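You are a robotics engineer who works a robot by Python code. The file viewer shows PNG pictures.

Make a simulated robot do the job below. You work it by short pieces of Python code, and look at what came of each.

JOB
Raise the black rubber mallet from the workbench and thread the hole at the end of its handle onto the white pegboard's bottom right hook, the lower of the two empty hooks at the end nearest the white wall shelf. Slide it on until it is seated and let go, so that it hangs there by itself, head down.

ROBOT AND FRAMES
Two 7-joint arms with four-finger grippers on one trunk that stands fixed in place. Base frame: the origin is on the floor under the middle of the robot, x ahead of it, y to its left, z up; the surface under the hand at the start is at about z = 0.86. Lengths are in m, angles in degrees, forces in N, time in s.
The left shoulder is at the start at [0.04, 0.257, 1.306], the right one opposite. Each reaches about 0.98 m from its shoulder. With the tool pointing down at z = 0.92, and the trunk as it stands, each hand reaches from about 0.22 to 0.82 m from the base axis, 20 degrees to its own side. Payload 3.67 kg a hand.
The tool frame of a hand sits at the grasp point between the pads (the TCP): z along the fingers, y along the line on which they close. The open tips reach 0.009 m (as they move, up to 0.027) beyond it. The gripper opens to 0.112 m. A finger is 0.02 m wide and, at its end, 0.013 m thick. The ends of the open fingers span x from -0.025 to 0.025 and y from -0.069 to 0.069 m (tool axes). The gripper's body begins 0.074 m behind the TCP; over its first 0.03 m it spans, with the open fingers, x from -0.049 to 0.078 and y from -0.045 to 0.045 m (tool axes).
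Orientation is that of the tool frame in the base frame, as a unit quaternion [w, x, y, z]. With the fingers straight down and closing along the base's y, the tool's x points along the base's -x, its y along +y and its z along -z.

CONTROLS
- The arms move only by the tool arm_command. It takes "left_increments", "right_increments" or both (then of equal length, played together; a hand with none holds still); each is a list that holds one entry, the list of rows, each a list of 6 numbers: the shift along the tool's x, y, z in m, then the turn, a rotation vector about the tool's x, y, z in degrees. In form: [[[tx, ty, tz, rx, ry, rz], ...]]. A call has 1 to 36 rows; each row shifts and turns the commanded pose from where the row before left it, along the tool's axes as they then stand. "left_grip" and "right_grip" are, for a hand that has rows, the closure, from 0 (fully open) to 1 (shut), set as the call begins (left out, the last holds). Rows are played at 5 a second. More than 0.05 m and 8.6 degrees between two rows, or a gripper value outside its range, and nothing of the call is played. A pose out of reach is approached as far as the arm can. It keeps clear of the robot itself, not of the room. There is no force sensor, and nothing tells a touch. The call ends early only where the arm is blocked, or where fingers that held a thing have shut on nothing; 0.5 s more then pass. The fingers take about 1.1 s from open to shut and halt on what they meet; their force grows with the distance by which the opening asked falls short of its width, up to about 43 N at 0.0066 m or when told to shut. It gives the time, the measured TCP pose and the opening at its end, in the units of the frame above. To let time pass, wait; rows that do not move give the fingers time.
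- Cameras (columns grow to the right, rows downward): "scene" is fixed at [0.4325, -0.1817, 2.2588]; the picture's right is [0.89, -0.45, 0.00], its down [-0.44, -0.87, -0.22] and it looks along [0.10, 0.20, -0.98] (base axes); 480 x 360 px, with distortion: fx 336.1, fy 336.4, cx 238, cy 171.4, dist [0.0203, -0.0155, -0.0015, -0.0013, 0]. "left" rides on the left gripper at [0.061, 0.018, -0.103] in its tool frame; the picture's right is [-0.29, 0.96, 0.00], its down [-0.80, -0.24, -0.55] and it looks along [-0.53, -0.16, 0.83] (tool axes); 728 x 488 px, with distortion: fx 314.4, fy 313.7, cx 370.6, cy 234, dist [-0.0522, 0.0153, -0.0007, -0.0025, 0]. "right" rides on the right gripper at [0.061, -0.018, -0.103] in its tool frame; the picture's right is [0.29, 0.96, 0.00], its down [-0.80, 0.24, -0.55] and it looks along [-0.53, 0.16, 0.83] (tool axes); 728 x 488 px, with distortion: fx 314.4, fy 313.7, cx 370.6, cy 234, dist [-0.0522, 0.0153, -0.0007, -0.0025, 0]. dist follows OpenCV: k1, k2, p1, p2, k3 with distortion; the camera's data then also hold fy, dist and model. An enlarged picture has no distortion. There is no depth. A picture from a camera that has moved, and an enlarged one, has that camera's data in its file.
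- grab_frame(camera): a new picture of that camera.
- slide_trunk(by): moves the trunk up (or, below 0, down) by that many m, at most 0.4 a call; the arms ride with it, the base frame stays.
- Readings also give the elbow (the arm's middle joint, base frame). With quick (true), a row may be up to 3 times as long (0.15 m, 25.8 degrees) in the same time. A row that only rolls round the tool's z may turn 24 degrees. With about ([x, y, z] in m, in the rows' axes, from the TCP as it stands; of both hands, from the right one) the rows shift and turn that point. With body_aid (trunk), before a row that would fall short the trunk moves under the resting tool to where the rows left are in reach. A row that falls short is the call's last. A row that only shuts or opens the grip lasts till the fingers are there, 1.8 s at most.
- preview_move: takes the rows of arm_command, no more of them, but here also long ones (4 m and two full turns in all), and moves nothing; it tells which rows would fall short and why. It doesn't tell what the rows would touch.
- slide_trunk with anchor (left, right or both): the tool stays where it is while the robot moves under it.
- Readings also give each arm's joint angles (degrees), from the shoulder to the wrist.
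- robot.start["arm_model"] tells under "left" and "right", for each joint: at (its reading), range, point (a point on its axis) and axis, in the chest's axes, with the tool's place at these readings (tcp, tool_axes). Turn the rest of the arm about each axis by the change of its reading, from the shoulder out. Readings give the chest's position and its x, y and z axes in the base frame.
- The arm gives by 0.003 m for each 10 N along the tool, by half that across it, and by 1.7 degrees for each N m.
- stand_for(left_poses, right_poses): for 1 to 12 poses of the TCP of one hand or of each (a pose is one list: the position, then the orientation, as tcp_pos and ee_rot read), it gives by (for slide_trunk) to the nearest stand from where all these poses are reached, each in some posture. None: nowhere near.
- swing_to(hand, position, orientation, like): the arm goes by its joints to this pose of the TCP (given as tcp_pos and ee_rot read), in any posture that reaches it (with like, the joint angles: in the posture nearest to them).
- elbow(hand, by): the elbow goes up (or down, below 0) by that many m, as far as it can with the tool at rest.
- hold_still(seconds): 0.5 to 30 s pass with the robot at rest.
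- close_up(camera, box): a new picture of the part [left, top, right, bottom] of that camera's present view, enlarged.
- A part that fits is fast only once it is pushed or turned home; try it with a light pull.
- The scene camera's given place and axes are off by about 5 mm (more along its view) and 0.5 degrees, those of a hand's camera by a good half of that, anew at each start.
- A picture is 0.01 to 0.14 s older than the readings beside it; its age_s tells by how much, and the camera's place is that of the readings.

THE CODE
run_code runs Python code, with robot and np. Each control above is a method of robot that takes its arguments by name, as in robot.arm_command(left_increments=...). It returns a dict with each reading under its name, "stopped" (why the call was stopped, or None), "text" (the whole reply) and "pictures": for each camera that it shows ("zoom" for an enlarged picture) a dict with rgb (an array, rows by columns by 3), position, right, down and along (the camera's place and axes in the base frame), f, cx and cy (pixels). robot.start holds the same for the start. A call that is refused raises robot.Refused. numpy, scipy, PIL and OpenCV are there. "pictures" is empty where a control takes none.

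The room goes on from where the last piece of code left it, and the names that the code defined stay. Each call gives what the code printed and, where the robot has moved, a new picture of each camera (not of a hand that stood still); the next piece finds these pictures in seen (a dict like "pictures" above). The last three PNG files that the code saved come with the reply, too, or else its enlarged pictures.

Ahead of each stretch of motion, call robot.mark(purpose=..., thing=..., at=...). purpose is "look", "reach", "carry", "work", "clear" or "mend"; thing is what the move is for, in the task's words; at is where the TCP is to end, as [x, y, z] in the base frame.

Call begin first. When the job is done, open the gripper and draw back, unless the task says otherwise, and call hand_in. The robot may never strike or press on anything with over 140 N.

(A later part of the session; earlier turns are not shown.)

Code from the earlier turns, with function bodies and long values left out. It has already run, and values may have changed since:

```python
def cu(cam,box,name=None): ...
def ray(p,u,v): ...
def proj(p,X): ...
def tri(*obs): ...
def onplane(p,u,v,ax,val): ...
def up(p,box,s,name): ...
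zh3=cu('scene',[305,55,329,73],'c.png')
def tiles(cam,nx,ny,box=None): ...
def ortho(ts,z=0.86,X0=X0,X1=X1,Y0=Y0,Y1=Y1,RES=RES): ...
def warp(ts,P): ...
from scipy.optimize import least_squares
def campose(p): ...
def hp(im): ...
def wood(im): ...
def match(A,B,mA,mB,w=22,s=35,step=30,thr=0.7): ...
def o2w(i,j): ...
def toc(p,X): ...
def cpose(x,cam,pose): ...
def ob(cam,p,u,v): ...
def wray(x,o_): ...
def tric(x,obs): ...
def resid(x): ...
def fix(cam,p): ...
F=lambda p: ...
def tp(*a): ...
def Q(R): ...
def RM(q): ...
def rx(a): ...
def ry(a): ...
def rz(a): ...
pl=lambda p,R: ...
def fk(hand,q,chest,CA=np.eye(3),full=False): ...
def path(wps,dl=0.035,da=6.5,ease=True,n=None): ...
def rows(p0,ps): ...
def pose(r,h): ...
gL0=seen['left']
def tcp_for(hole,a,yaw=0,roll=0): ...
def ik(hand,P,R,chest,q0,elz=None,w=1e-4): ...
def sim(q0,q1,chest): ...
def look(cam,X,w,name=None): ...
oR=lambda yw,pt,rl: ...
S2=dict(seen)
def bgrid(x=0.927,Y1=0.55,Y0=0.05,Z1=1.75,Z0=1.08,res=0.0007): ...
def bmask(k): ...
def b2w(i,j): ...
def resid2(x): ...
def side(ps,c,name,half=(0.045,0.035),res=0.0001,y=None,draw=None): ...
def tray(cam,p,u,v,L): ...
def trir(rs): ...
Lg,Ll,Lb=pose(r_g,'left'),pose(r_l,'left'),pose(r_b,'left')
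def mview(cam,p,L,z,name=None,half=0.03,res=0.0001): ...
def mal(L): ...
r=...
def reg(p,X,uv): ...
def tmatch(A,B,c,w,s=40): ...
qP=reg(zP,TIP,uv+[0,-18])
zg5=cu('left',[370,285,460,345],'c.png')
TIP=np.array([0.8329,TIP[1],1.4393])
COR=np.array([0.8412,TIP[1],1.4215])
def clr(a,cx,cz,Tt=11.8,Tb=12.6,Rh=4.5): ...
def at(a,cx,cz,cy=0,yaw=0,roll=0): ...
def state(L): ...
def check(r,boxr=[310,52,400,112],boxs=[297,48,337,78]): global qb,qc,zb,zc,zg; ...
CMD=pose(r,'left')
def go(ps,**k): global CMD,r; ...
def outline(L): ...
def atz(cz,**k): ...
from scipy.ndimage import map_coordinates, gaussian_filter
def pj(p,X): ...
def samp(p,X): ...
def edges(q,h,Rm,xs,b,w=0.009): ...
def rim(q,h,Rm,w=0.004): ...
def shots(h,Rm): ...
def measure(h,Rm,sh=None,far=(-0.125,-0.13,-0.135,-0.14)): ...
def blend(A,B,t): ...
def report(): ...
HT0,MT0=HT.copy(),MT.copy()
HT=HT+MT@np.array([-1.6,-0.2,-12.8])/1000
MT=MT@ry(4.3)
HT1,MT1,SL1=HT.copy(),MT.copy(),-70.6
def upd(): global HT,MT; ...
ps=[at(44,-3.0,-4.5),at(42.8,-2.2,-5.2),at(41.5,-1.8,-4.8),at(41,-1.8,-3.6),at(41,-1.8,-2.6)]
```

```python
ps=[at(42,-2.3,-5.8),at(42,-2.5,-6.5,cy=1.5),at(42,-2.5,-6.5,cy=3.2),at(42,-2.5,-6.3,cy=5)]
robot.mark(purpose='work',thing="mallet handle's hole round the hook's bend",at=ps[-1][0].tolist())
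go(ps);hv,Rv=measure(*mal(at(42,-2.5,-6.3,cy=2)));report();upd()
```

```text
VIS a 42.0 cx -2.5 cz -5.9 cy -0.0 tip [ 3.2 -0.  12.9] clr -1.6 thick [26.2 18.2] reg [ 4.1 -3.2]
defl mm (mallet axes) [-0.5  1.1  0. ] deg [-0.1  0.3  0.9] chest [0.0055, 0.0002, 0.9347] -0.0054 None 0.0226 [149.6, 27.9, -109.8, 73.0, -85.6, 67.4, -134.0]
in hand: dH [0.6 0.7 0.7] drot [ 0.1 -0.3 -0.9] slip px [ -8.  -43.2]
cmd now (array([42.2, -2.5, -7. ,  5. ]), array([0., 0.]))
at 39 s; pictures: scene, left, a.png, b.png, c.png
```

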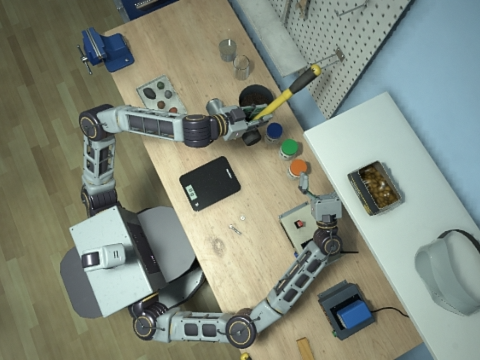

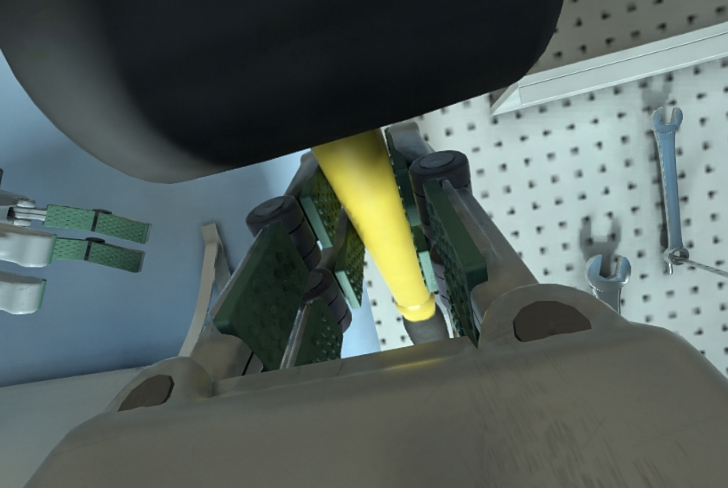

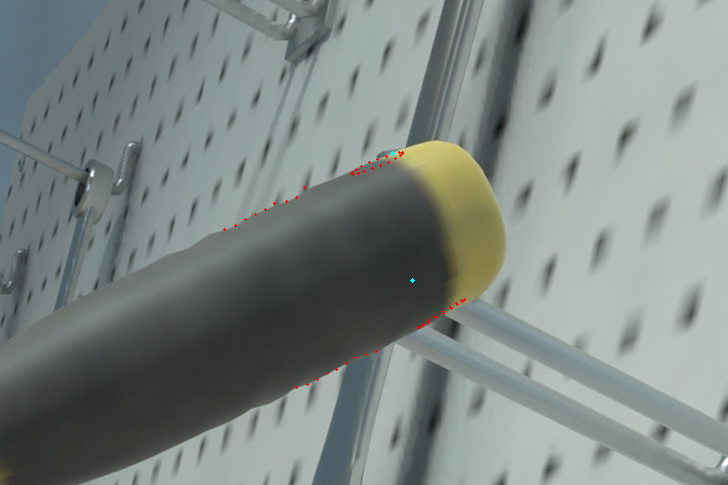

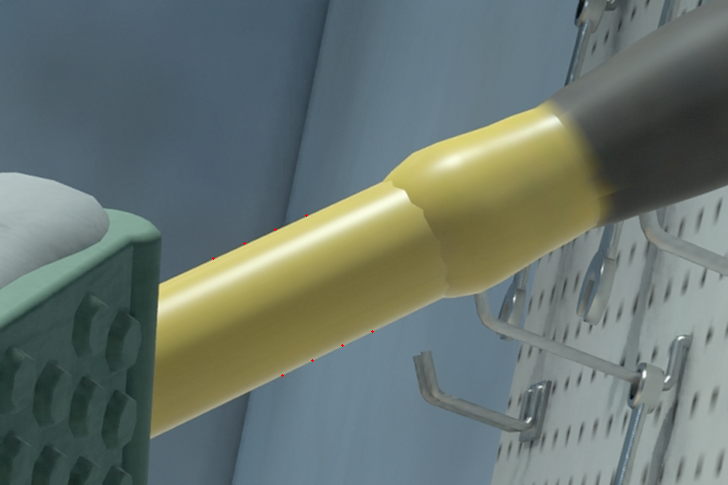

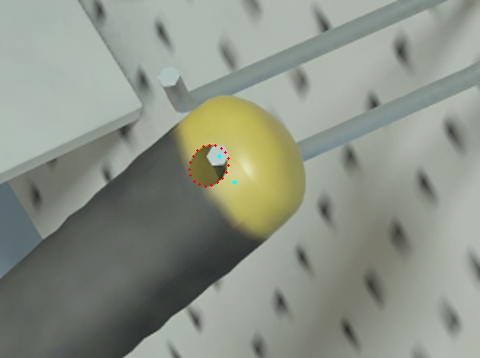

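```python
ps=[at(42,-2.0,-6.2,cy=2),at(41.6,-1.2,-5.8,cy=-0.5),at(41.2,-0.6,-5.4,cy=-0.8),at(41,-0.6,-4.6,cy=-0.8)]
robot.mark(purpose='work',thing="mallet handle's hole round the hook's bend",at=ps[-1][0].tolist())
go(ps);hv,Rv=measure(*mal(at(41.5,-2,-5.8)));report();upd()
```

```text
VIS a 41.7 cx -2.2 cz -6.3 cy 0.2 tip [ 3.4  0.2 12.5] clr -1.5 thick [26.1 18.2] reg [ 0.1 -2.2]
defl mm (mallet axes) [ 2.5  0.1 -1.4] deg [-0.2 -0.4 -0.2] chest [0.0059, -0.0004, 0.9347] -0.0057 None 0.0226 [149.6, 28.5, -109.4, 73.0, -85.0, 67.7, -135.8]
in hand: dH [-1.1 -0.5  1.5] drot [ 0.2 -0.2  0.2] slip px [ -7.9 -42. ]
cmd now (array([41.1, -0.6, -4.8, -0.8]), array([0., 0.]))
at 40 s; pictures: scene, left, a.png, b.png, c.png
```

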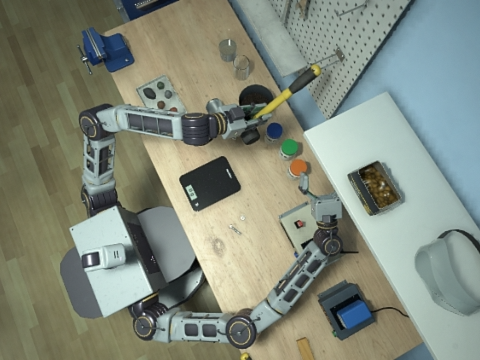

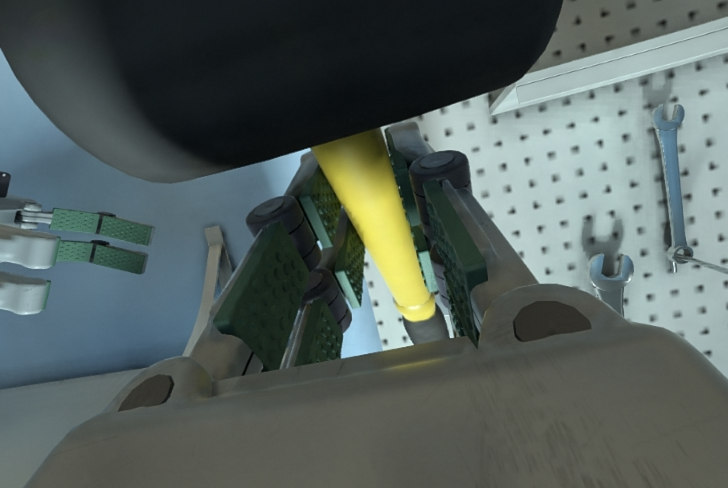

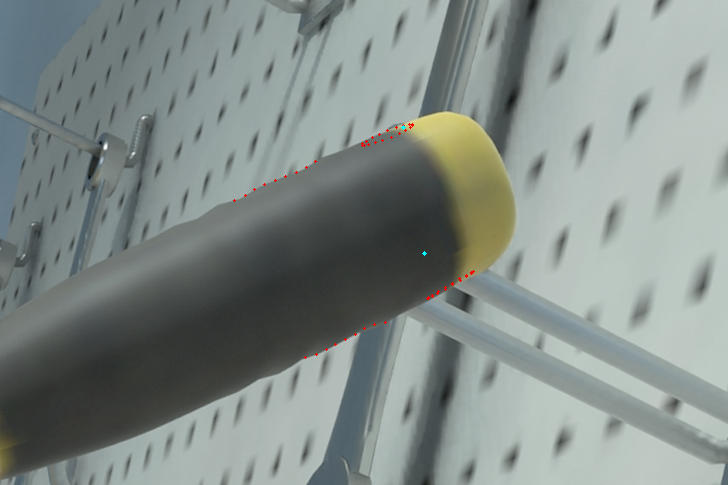

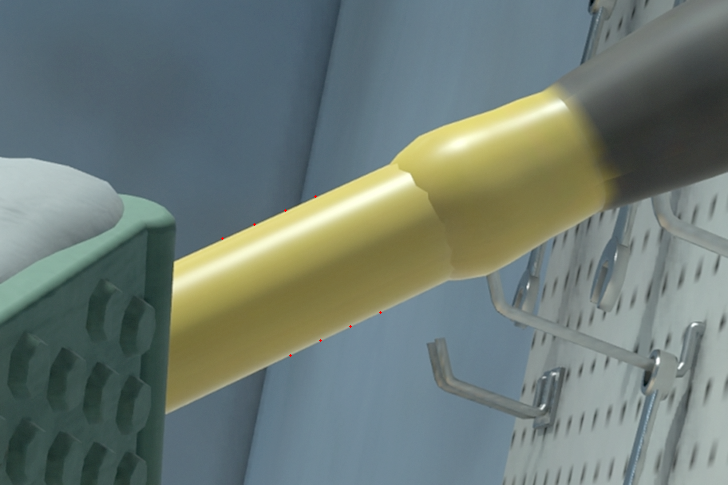

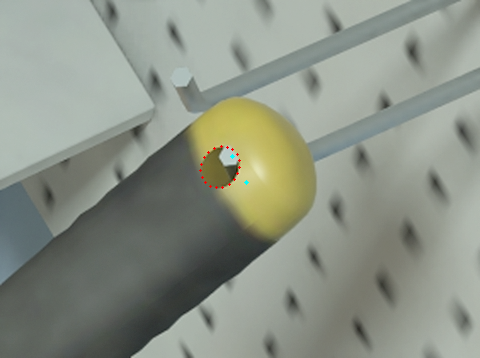

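```python
ps=[at(41.3,-1.2,-6.2,cy=2),at(41.3,-1.5,-6.8,cy=5),at(41.3,-1.7,-7,cy=7.5),at(41.3,-1.9,-7,cy=9)]
robot.mark(purpose='work',thing="mallet handle's hole round the hook's bend",at=ps[-1][0].tolist())
go(ps);hv,Rv=measure(mal(at(41.5,-2.2,-6.5,cy=1))[0],mal(pose(r,'left'))[1]);report();upd()
```

```text
VIS a 41.5 cx -2.3 cz -6.1 cy 0.5 tip [ 3.3  0.3 12.8] clr -1.7 thick [26.2 18.2] reg [ 8.8 -5.9]
defl mm (mallet axes) [-0.2  3.4 -1.9] deg [-0.1  0.1  1.4] chest [0.0042, -0.0009, 0.9341] -0.0052 None 0.0226 [149.5, 27.0, -109.4, 71.8, -84.9, 68.7, -133.9]
in hand: dH [ 0.7 -0.1  1.5] drot [-0.  -0.3  0. ] slip px [ -7.5 -40.9]
cmd now (array([41.4, -1.9, -7.2,  9. ]), array([0., 0.]))
at 41 s; pictures: scene, left, a.png, b.png, c.png
```

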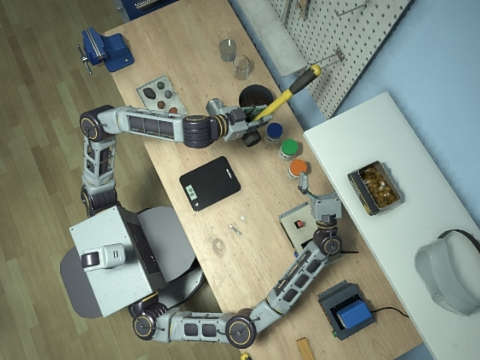

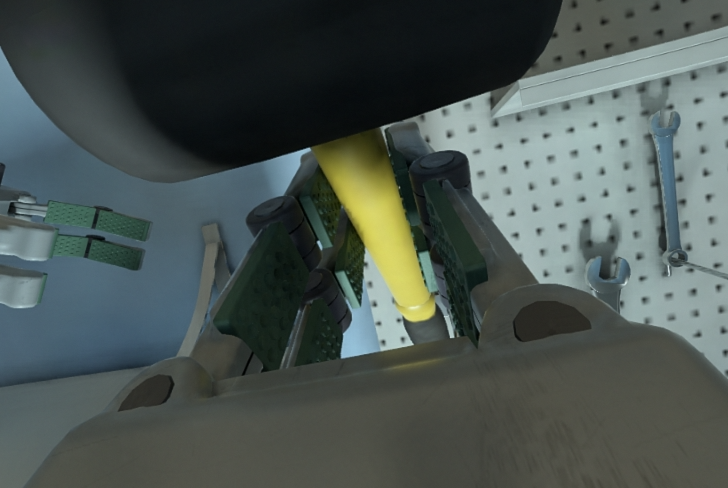

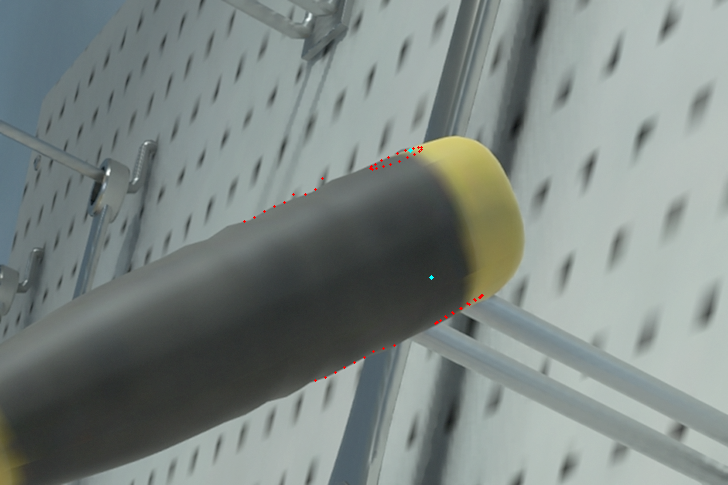

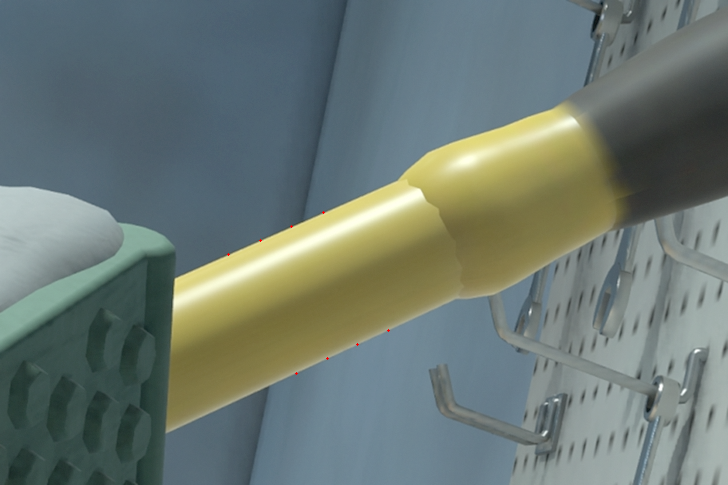

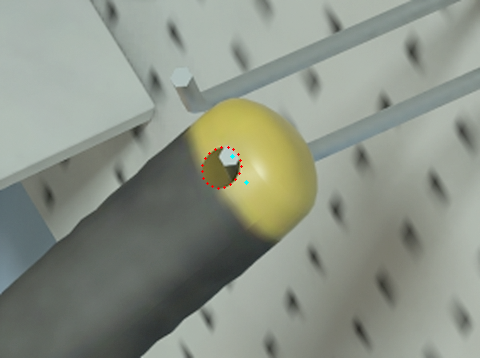

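```python
def at(a,cx,cz,cy=0,yaw=0,psi=0,roll=0):
    Rw=rz(yaw)@ry(-a)@rx(roll);R=Rw@rz(psi)@MT.T
    return COR-Rw@np.array([cx,cy,cz])/1000-R@HT,R
def wstate(h,Rm):
    z=Rm[:,2];a=np.degrees(np.arctan2(-z[0],z[2]));roll=-np.degrees(np.arcsin(z[1]));Rw=ry(-a)@rx(roll);c=Rw.T@(COR-h)*1000;x=Rw.T@Rm[:,0]
    return dict(a=round(float(a),1),cx=round(float(c[0]),2),cz=round(float(c[2]),2),cy=round(float(c[1]),2),psi=round(float(np.degrees(np.arctan2(x[1],x[0]))),1),roll=round(float(roll),1))
def state(L): return wstate(*mal(L))
def meas(**k):
    global hv,Rv
    upd();h,Rm=mal(pose(r,'left'))
    hv,Rv=measure(h,Rm,**k);print('WIRE',wstate(hv,Rv));report()
def lin(A,B,n):
    ts=np.linspace(0,1,n+1)[1:];ts=0.5*ts+0.5*(3*ts**2-2*ts**3)
    return [at(**{k:A.get(k,0)+(B.get(k,0)-A.get(k,0))*t for k in set(A)|set(B)}) for t in ts]
A_=dict(a=42,cx=-2.3,cz=-5.6,cy=0,psi=3);B_=dict(a=46,cx=-2.7,cz=-3.6,cy=-0.2,psi=15)
ps=lin(state(CMD),A_,2)+lin(A_,B_,8)
pv=robot.preview_move(left_increments=[rows(CMD,ps)])['text'];print(pv)
if pv.startswith('every'):
    robot.mark(purpose='work',thing="mallet handle's hole round the hook's bend",at=ps[-1][0].tolist())
    go(ps);meas()
```

```text
every row is in reach
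cmd now {'a': 46.2, 'cx': -2.73, 'cz': -4.16, 'cy': -0.21, 'psi': 15.0, 'roll': 0.0}
VIS a 45.1 cx -2.8 cz -5.9 cy 1.1 tip [ 3.7 -0.1 12.6] clr -1.4 thick [26. 18.] reg [2.2 3.8]
WIRE {'a': 44.6, 'cx': -3.03, 'cz': -5.88, 'cy': 0.34, 'psi': 15.0, 'roll': 1.7}
defl mm (mallet axes) [-0.2  1.6  4.3] deg [ 2.   0.9 -0. ] chest [0.0029, 0.0001, 0.9353] -0.0039 None 0.0233 [149.8, 18.3, -113.2, 68.8, -89.4, 68.6, -114.0]
in hand: dH [ 0.6 -2.6  0.5] drot [-0.   0.2  0. ] slip px [-10.6 -37.7]
at 43 s; pictures: scene, left, a.png, b.png, c.png
```

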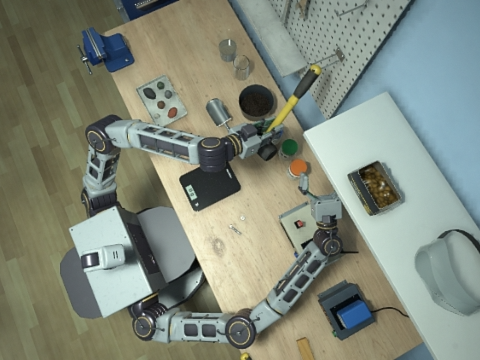

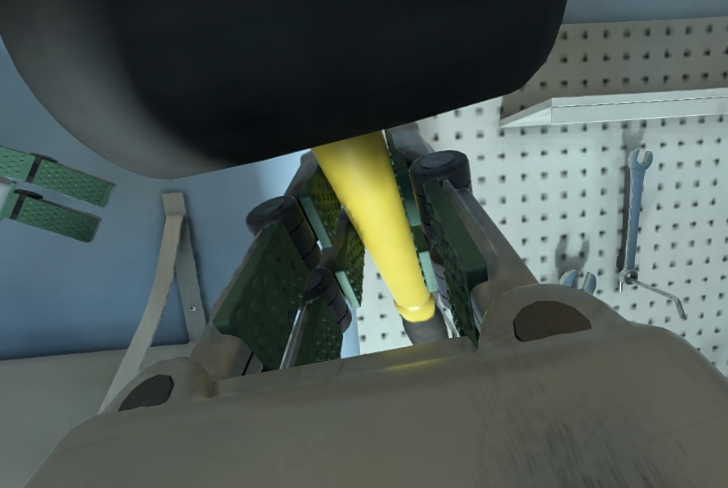

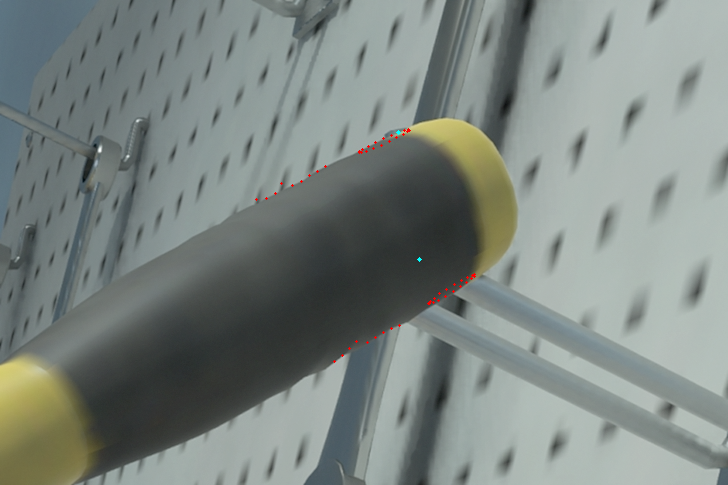

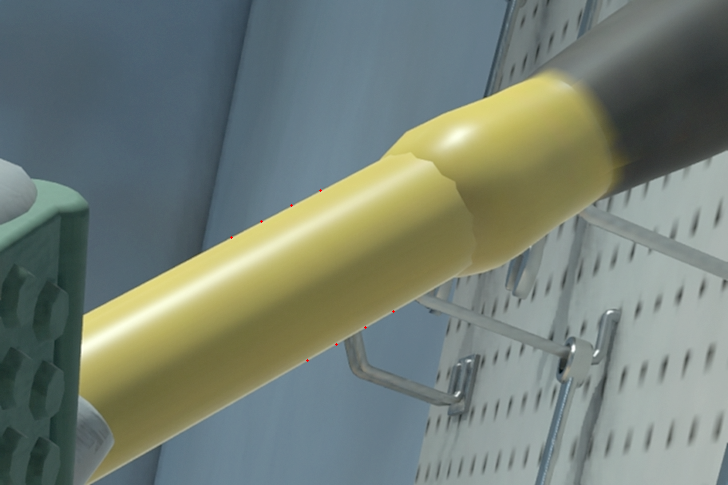

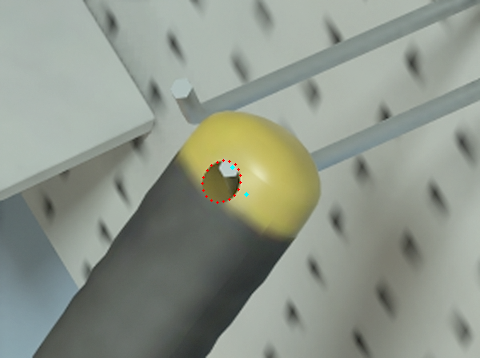

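```python
def headslope(p):
    g=gaussian_filter(np.log(p['rgb'].astype('f4').mean(2)+25),0.8);out=[]
    Rc=Lb[1].T@campose(fix('left',S2['left']))[1]
    for u in list(range(200,296,4))+list(range(425,490,4)):
        v0=int(171-(u-177)*0.285);col=g[v0-18:v0+40,u];d=np.gradient(col);thr=max(d.max()*0.45,0.04)
        i=[k for k in range(1,len(d)-1) if d[k]>thr and d[k]>=d[k-1] and d[k]>=d[k+1]]
        if not i: continue
        i=i[0];v=v0-18+i+(d[i-1]-d[i+1])/(2*(d[i-1]-2*d[i]+d[i+1]))
        w=MT0.T@Rc@ob('left',p,u,v)[2];out.append((0.018+0.085*w[1]/np.hypot(w[0],w[2]),np.arctan2(w[0],-w[2])))
    o=np.array(out);s=least_squares(lambda c:np.polyval(c,o[:,0])-o[:,1],np.polyfit(o[:,0],o[:,1],2),loss='cauchy',f_scale=0.001)
    return s.x,np.median(abs(s.fun))
HS0=headslope(S2['left'])[0];print(HS0,headslope(gL0),headslope(seen['left']))
def upd():
    global HT,MT
    zg=cu('left',[370,285,460,345]);du,dv=tmatch(zg5['rgb'],zg['rgb'],(370,290),80,110)[0]-[370,290];d=dv-SL1
    yaw=(du-0.19*dv)*0.045
    c,e=headslope(robot.grab_frame(camera='left')['pictures']['left']);b=c[2]
    roll=(np.degrees((c[1]-HS0[1])*0.085)+np.cos(b)*yaw)/np.sin(b)
    HT=HT1+MT1@np.array([0,np.radians(yaw)*0.2,0.00018*d]);MT=MT1@ry(-0.057*d)@rz(yaw)@rx(roll);print('in-hand pitch %.1f yaw %.1f roll %.1f'%(0.057*dv,yaw,roll),'cmd now',state(CMD))
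upd()
HTs,MTs=HT,MT
HT=HT1+MT1@np.array([0,0,0.00018*33]);MT=MT1@ry(-0.057*33)
ps=lin(state(CMD),dict(a=43,cx=-1.8,cz=-4.6,cy=-0.2,psi=16),4)
robot.mark(purpose='mend',thing="mallet handle's hole binding at the hook's bend",at=ps[-1][0].tolist())
go(ps);meas()
```

```text
[-7.2221 -0.1077  0.5488] (array([-8.135 , -0.1083,  0.5502]), np.float64(0.00026625228338827966)) (array([-6.9972,  0.2702,  0.583 ]), np.float64(0.00029127546054830145))
in-hand pitch -2.1 yaw -0.2 roll 3.1 cmd now {'a': 45.4, 'cx': -2.81, 'cz': -4.21, 'cy': 0.09, 'psi': 14.9, 'roll': 3.0}
in-hand pitch -2.1 yaw -0.1 roll 3.2 cmd now {'a': 42.1, 'cx': -1.82, 'cz': -4.67, 'cy': -0.15, 'psi': 15.9, 'roll': 3.1}
VIS a 43.2 cx -2.6 cz -5.8 cy 0.2 tip [ 3.3 -0.4 12.9] clr -1.4 thick [25.9 18. ] reg [-2.  -2.4]
WIRE {'a': 42.3, 'cx': -2.54, 'cz': -5.83, 'cy': -0.53, 'psi': 16.2, 'roll': 3.2}
defl mm (mallet axes) [ 0.2 -1.1 -1.3] deg [ 0.  -0.4  0.2] chest [0.0043, 0.0001, 0.9352] -0.0055 None 0.0233 [149.6, 17.8, -112.0, 67.0, -87.5, 69.9, -114.4]
in hand: dH [0.5 0.4 1.1] drot [-0.   0.2 -0. ] slip px [ -9.1 -37.4]
at 44 s; pictures: scene, left, a.png, b.png, c.png
```

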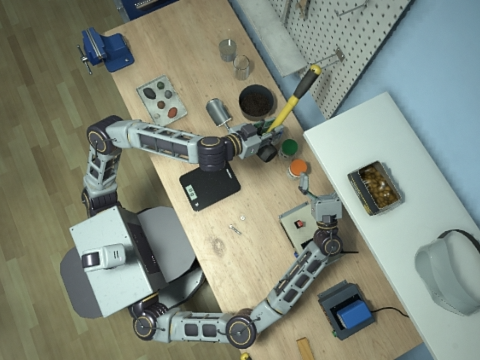

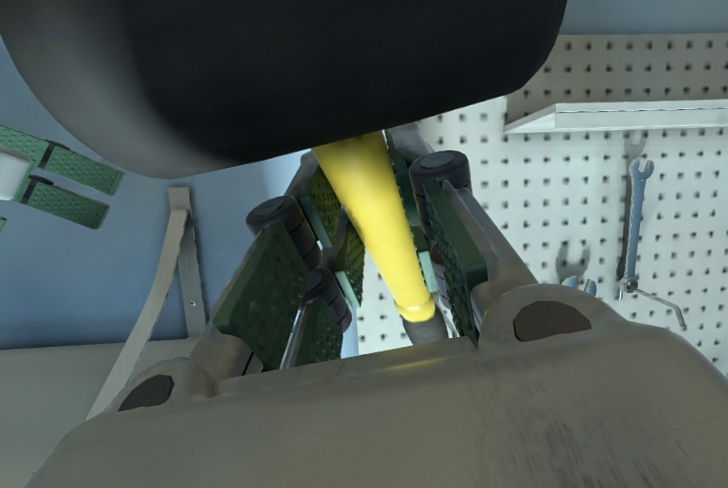

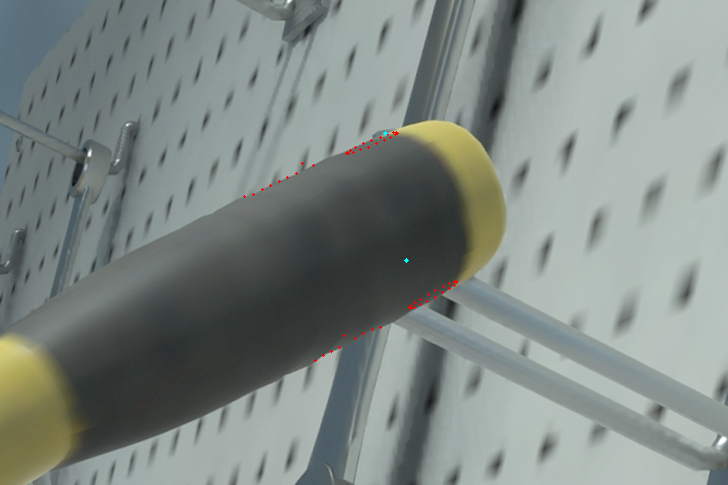

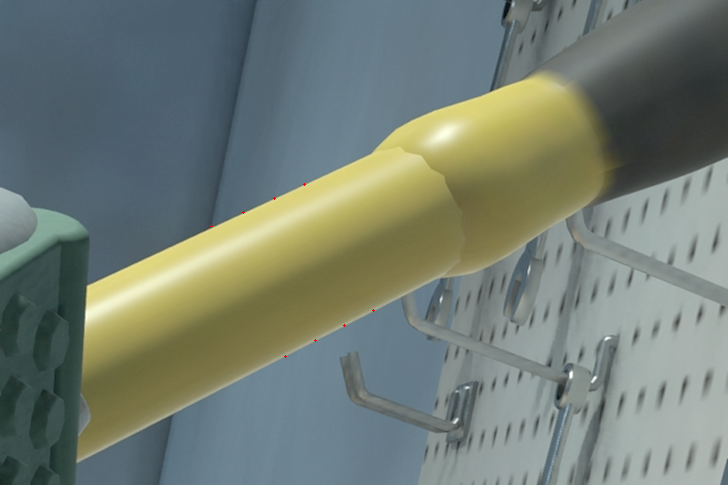

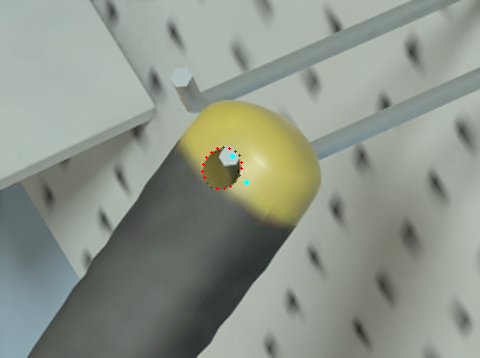

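```python
A_=dict(a=42.8,cx=-1.8,cz=-4.0,cy=-0.2,psi=17,roll=0);B_=dict(a=45.6,cx=-2.2,cz=-2.8,cy=-0.2,psi=18)
ps=lin(state(CMD),A_,2)+lin(A_,B_,6)
robot.mark(purpose='work',thing="mallet handle's hole round the hook's bend",at=ps[-1][0].tolist())
go(ps);meas()
```

```text
in-hand pitch -2.1 yaw -0.1 roll 3.2 cmd now {'a': 45.6, 'cx': -2.24, 'cz': -2.81, 'cy': -0.09, 'psi': 18.0, 'roll': -0.1}
VIS a 45.2 cx -2.8 cz -5.7 cy 0.4 tip [ 3.6 -1.3 12.8] clr -1.5 thick [26.1 18. ] reg [3.3 4.9]
WIRE {'a': 44.8, 'cx': -2.81, 'cz': -5.65, 'cy': -0.48, 'psi': 17.9, 'roll': 1.1}
defl mm (mallet axes) [ 2.4 -1.   3.2] deg [ 1.4  0.1 -0. ] chest [0.0039, -0.0014, 0.9354] -0.0041 None 0.0233 [149.1, 18.4, -112.1, 68.8, -89.6, 66.8, -109.9]
in hand: dH [-1.7  1.   0.2] drot [-0.   0.2  0. ] slip px [ -9.8 -37.4]
at 46 s; pictures: scene, left, a.png, b.png, c.png
```

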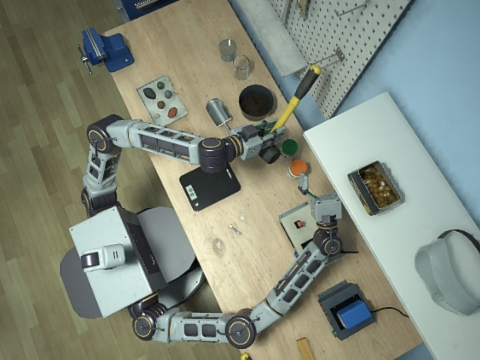

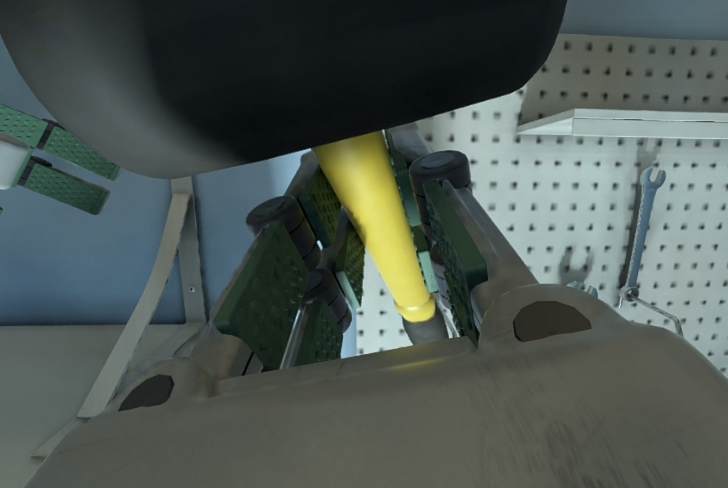

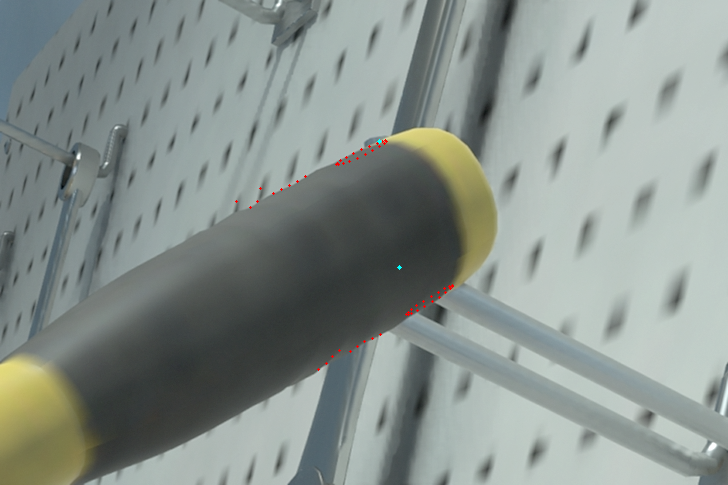

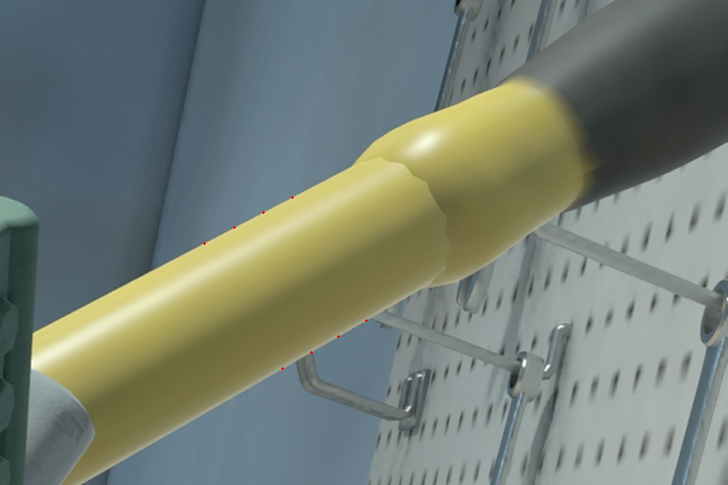

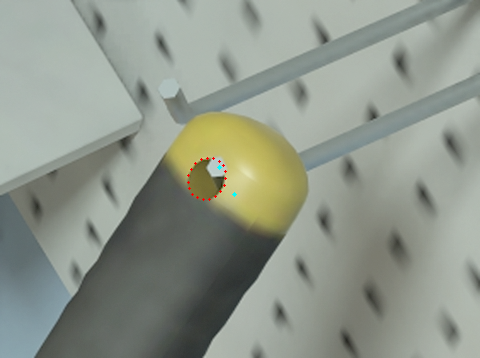

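```python
ps=lin(state(CMD),dict(a=46,cx=-2.6,cz=-2.6,cy=-0.3,psi=0),10)
robot.mark(purpose='work',thing="mallet handle's hole round the hook's bend",at=ps[-1][0].tolist())
go(ps);meas()
```

```text
in-hand pitch -1.8 yaw 0.2 roll -0.2 cmd now {'a': 46.3, 'cx': -2.66, 'cz': -3.7, 'cy': -1.16, 'psi': 0.3, 'roll': -3.4}
VIS a 45.1 cx -2.6 cz -5.5 cy 0.3 tip [ 4.1 -1.4 12.8] clr -1.6 thick [26.4 18.1] reg [2. 2.]
WIRE {'a': 45.1, 'cx': -2.65, 'cz': -5.53, 'cy': 0.26, 'psi': 0.7, 'roll': -5.0}
defl mm (mallet axes) [ 0.4 -3.4  3.5] deg [-1.6  0.8  0.5] chest [0.0041, -0.0014, 0.9356] -0.0042 None 0.0229 [148.8, 31.6, -110.3, 77.2, -86.5, 60.8, -132.5]
in hand: dH [-0.2  0.6  1. ] drot [-0.   0.5 -0. ] slip px [ -2.2 -31.3]
at 49 s; pictures: scene, left, a.png, b.png, c.png
```

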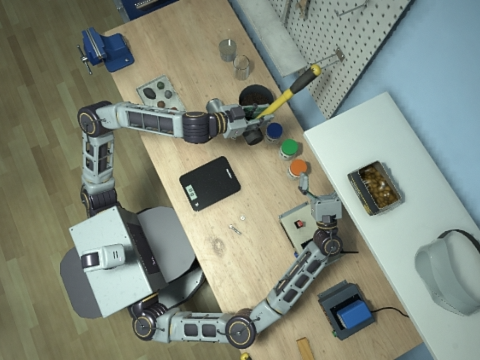

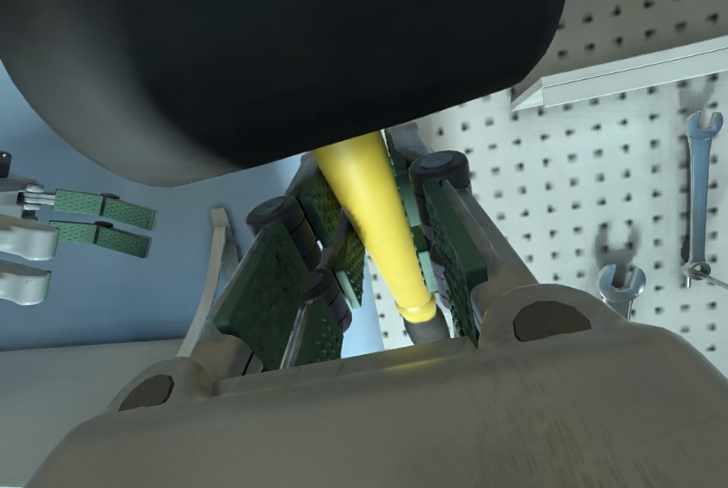

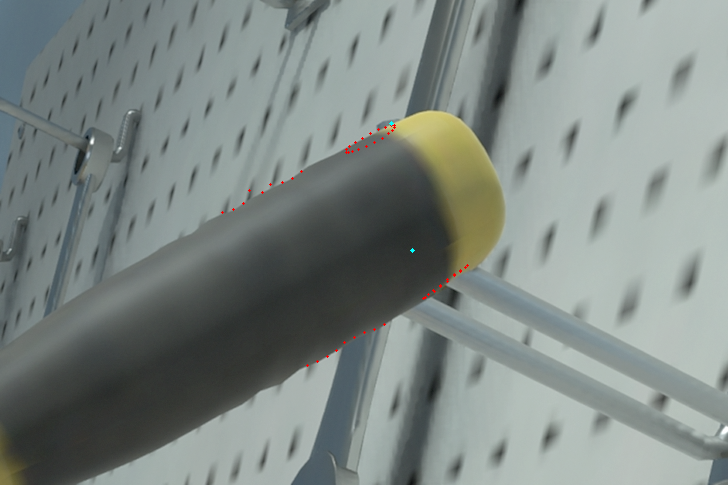

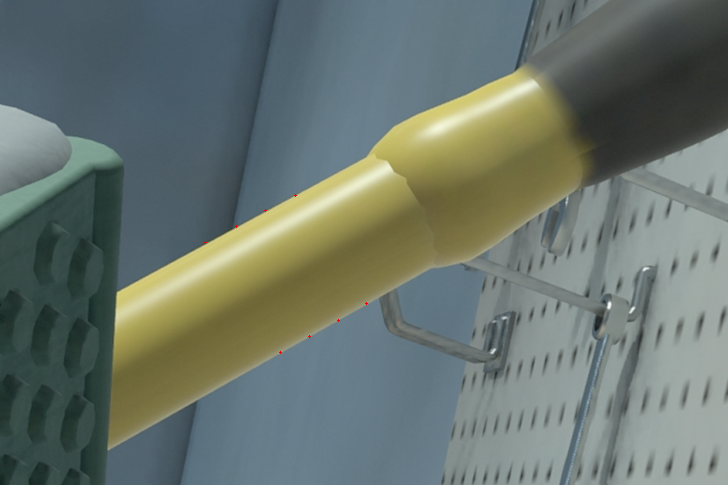

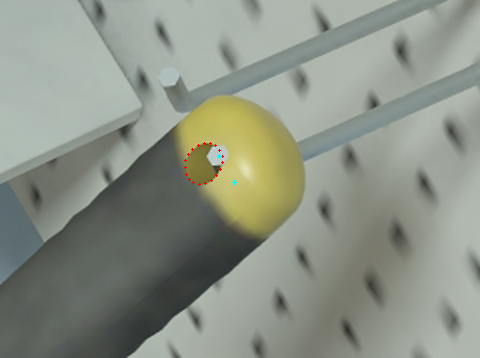

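```python
import time
side([qP],[0.840,0,1.428],'a.png',half=(0.018,0.016),res=0.00004)
side([qP],[0.840,0,1.428],'b.png',half=(0.018,0.016),res=0.00004,y=TIP[1]+0.022)
up(zh3,(100,120,300,320),4,'c.png')
```

```text
at 49 s; pictures: a.png, b.png, c.png
```

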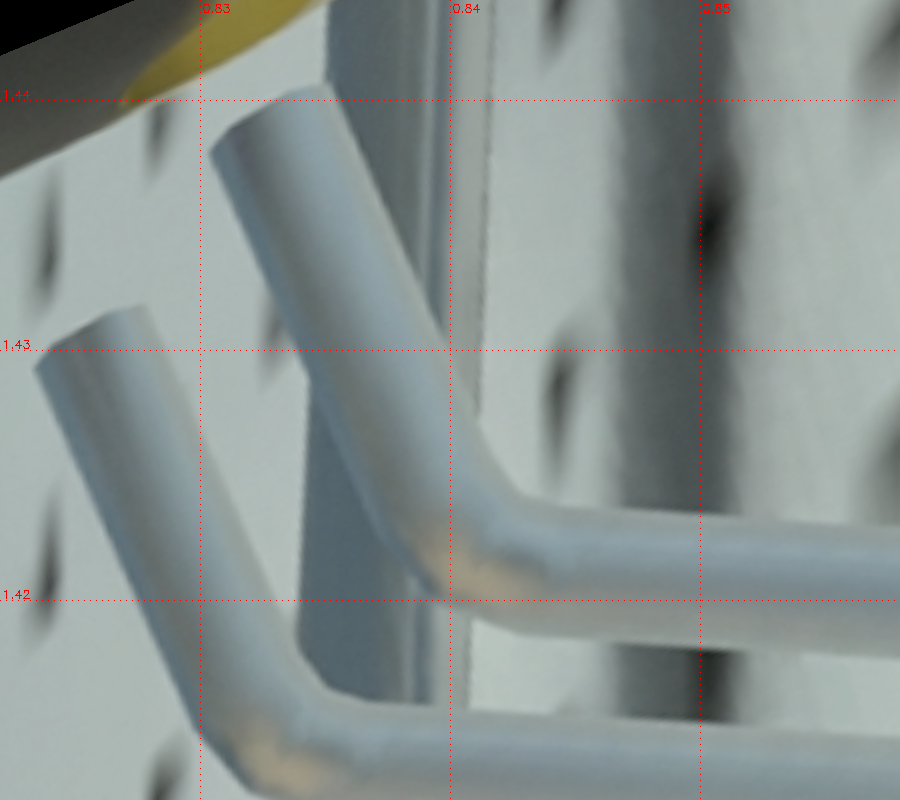

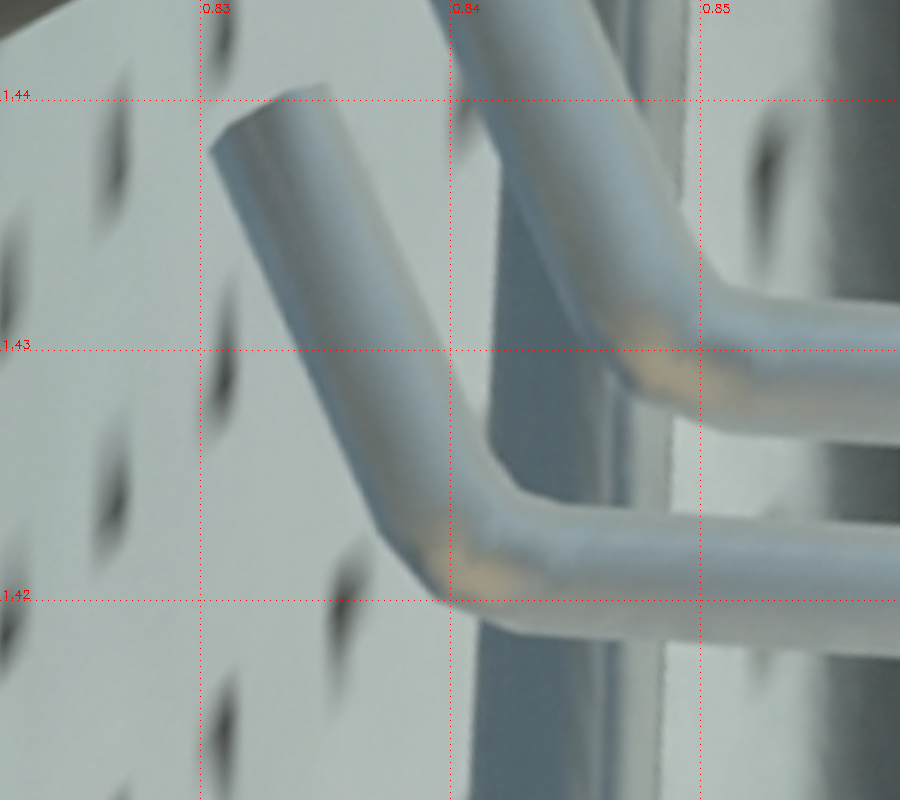

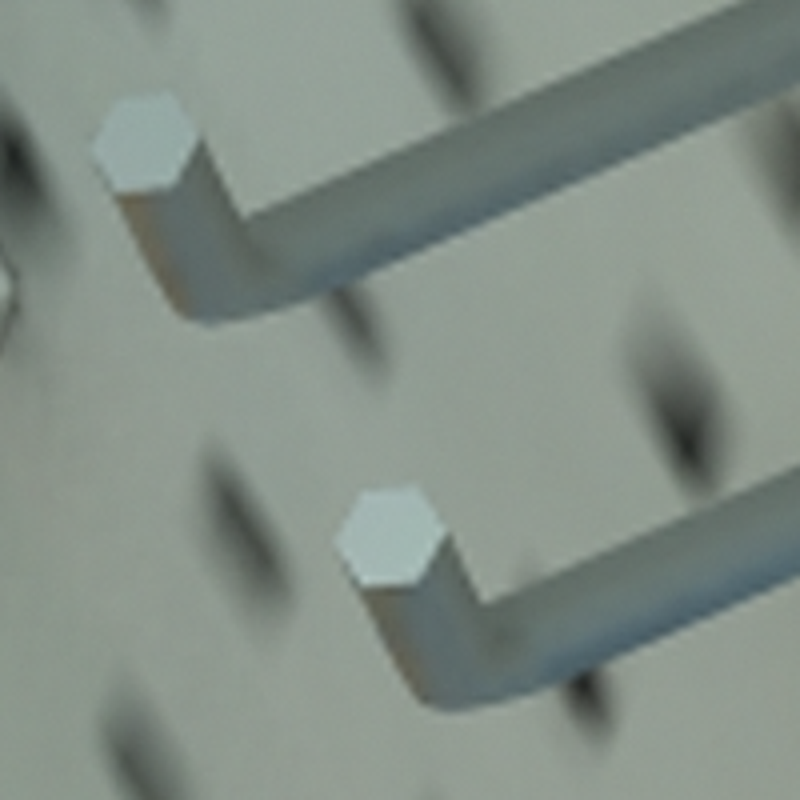

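```python
A_=dict(a=44,cx=-2.3,cz=-5.0,cy=-0.3,psi=0,roll=0);B_=dict(a=43.8,cx=-2.3,cz=-2.8,cy=-0.3,psi=0)
ps=lin(state(CMD),A_,3)+lin(A_,B_,2)
robot.mark(purpose='work',thing="mallet handle's hole round the hook's bend",at=ps[-1][0].tolist())
go(ps);meas()
```

```text
in-hand pitch -1.2 yaw 0.1 roll -1.4 cmd now {'a': 44.4, 'cx': -2.42, 'cz': -4.57, 'cy': 0.06, 'psi': -0.1, 'roll': -1.2}
VIS a 44.0 cx -2.6 cz -5.4 cy 0.2 tip [ 3.8 -0.4 13.2] clr -1.5 thick [26.2 18.1] reg [3.7 1.8]
WIRE {'a': 44.0, 'cx': -2.61, 'cz': -5.39, 'cy': 0.18, 'psi': -0.0, 'roll': -1.8}
defl mm (mallet axes) [-0.2 -1.5 -0.4] deg [-0.6 -0.2  0.1] chest [0.005, -0.0007, 0.9352] -0.0052 None 0.0229 [149.7, 29.2, -110.9, 75.0, -86.5, 64.8, -133.9]
in hand: dH [0.4 1.3 0.6] drot [ 0.   0.6 -0. ] slip px [ -1.9 -21.3]
at 50 s; pictures: scene, left, a.png, b.png, c.png
```

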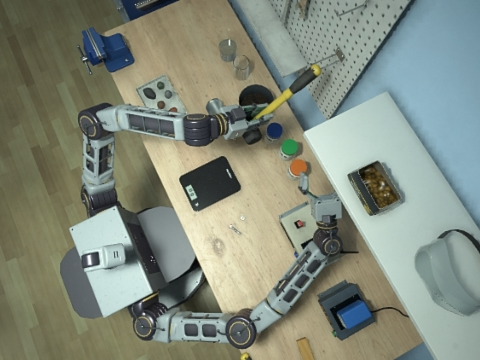

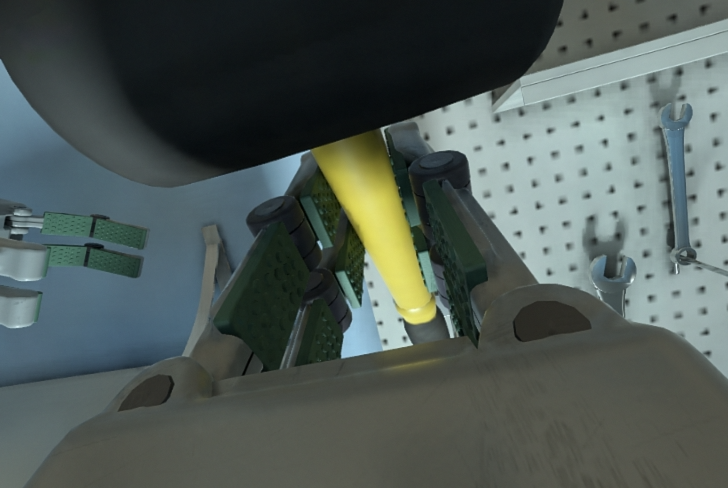

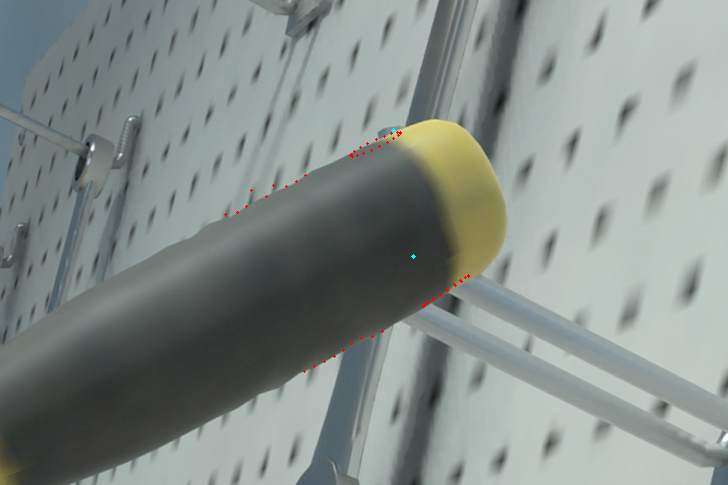

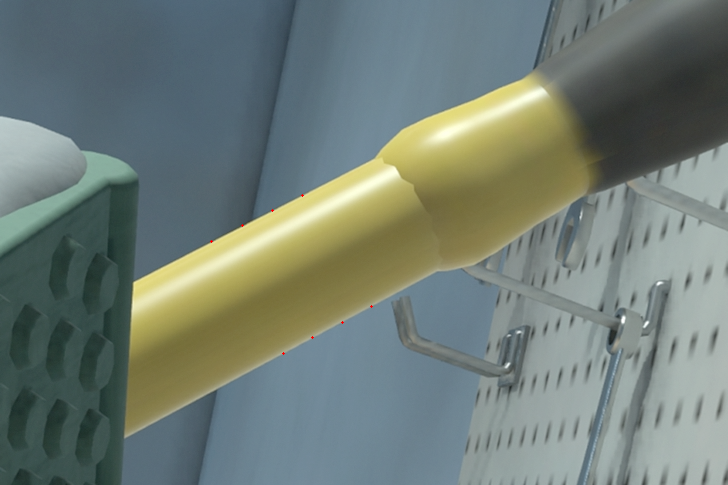

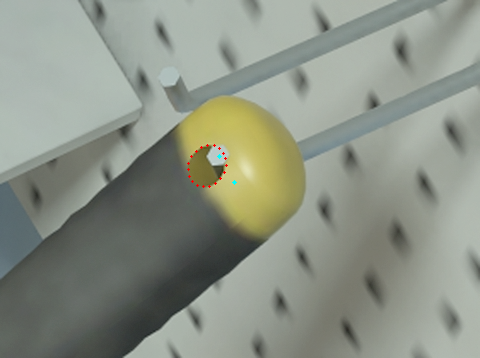

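```python
import math
def rvm(v):
    t=math.sqrt(v@v)
    if t<1e-12: return np.eye(3)
    k=v/t;K=np.array([[0,-k[2],k[1]],[k[2],0,-k[0]],[-k[1],k[0],0]]);return np.eye(3)+math.sin(t)*K+(1-math.cos(t))*K@K
def logm(R): return 0.5*np.array([R[2,1]-R[1,2],R[0,2]-R[2,0],R[1,0]-R[0,1]])
def cr(a,b): return np.array([a[1]*b[2]-a[2]*b[1],a[2]*b[0]-a[0]*b[2],a[0]*b[1]-a[1]*b[0]])
class Fit:
    def __init__(s,mu=0.6,k=1500.,Rh=5.4):
        s.mu,s.k,s.Rh,s.r=mu,k,Rh,2.6;s.zt,s.zb=9.1,-10.25
        s.u=[ry(-24)[:,2],ry(3.8)[:,0]];s.R=ry(-44);s.p=-s.R@np.array([-2.75,0,-5.15]);s.ft=np.zeros((3,3));s.G=np.array([-210,0,0.]);s.sl=np.zeros(3)
    def cont(s,p,R):
        c=-R.T@p;out=[];rho=math.hypot(c[0],c[1]);n=np.array([c[0]/rho,c[1]/rho,0]);out.append((rho+s.r-s.Rh,c+n*s.r,n))
        for u,z in zip(s.u,(s.zt,s.zb)):
            u=R.T@u;w=c+u*(z-c[2])/u[2];t=math.atan2(w[1],w[0])
            for _ in range(4):
                e=np.array([math.cos(t),math.sin(t),0]);e1=np.array([-e[1],e[0],0]);q=s.Rh*e+[0,0,z];d=q-c;d=d-u*(u@d)
                t-=(d@e1)/max(s.Rh*(1-(u@e1)**2)-d@e,0.5)
            q=np.array([s.Rh*math.cos(t),s.Rh*math.sin(t),z]);d=q-c;d=d-u*(u@d);L=math.sqrt(d@d);out.append((s.r-L,q,d/L))
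        return out
    def W(s,x,cmd,commit=False):
        p=s.p+x[:3];R=rvm(x[3:]/10)@s.R;F=np.zeros(3);M=np.zeros(3);N=[];fts=[]
        for i,(d,q,n) in enumerate(s.cont(p,R)):
            n=R@n;fn=s.k*max(d,0);dl=(p+R@q)-(s.p+s.R@q);ft=s.ft[i]-3*s.k*dl;ft=ft-n*(n@ft);m=math.sqrt(ft@ft)
            if m>s.mu*fn: ft=ft*s.mu*fn/m
            f=fn*n+ft;F+=f;M+=cr(R@q,f);N.append(fn);fts.append(ft)
        pc,Rc=cmd;fh=R@(np.array([5,3,3.3])*(R.T@(pc+Rc@s.G-p-R@s.G)));e=logm(R.T@Rc)-s.sl;tq=np.clip(33700*e,[-1100,-500,-3000],[1100,500,3000])
        F+=fh;M+=cr(R@s.G,fh)+R@tq
        if commit: s.p,s.R,s.ft,s.N,s.fh=p,R,np.array(fts),np.array(N),R.T@fh;s.sl=s.sl+e-tq/33700
        return np.r_[F,M/10]-x*30
    def step(s,cmd):
        z=least_squares(lambda x:s.W(x,cmd),getattr(s,'x',np.zeros(6))*0.5,method='lm',max_nfev=250,diff_step=None,xtol=1e-5,ftol=1e-6);s.x=z.x;s.W(z.x,cmd,True)
    def st(s):
        z=s.R[:,2];return np.degrees(math.atan2(-z[0],z[2])),(-s.R.T@s.p)[2],-np.degrees(math.asin(z[1]))
def cmdp(a,cz,psi,roll=0,cx=-2.9):
    Rw=ry(-a)@rx(roll);return -Rw@np.array([cx,0,cz]),Rw@rz(psi)
def trial(mu,k,F,amp,n=6,rollk=0,Rh=5.4):
    m=Fit(mu,k,Rh);psi=0;out=[];mx=0;fy=0
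    for i in range(n):
        for ps_ in np.linspace(psi,amp*(-1)**(i+1),25):
            a,cz,rl=m.st();m.step(cmdp(a,cz+F/3.3,ps_,rollk*ps_));mx=max(mx,m.N.max());fy=max(fy,abs(m.fh[1]))
            if m.st()[1]>6: break
        psi=ps_;out.append(np.round(m.st(),1).tolist())
        if m.st()[1]>6: break
    print(mu,k,F,amp,out,int(mx),int(fy))
t0=time.time()
for mu in (0.3,0.6):
    for F_ in (15,30):
        trial(mu,1500,F_,17)
print(time.time()-t0)
```

```text
0.3 1500 15 17 [[47.4, -3.9, -1.4], [49.2, -3.1, 1.3], [50.6, -2.6, -1.3], [52.0, -2.0, 1.2], [53.7, -1.2, -1.1], [56.2, -0.2, 1.0]] 612 8
0.3 1500 30 17 [[48.4, -3.6, -3.1], [53.5, -1.5, 2.3], [66.2, 3.8, -0.5], [76.5, 6.1, -0.1]] 621 8
0.6 1500 15 17 [[46.4, -4.3, -2.3], [47.7, -3.8, 1.8], [48.4, -3.4, -1.8], [49.0, -3.2, 1.7], [49.5, -3.0, -1.7], [50.0, -2.8, 1.6]] 463 12
0.6 1500 30 17 [[47.8, -3.7, -4.4], [48.4, -3.5, 4.3], [49.0, -3.2, -4.1], [49.8, -2.9, 3.9], [50.6, -2.5, -3.8], [51.5, -2.2, 3.6]] 627 16
3.649381160736084
at 50 s; pictures: none, as the robot has not moved
```

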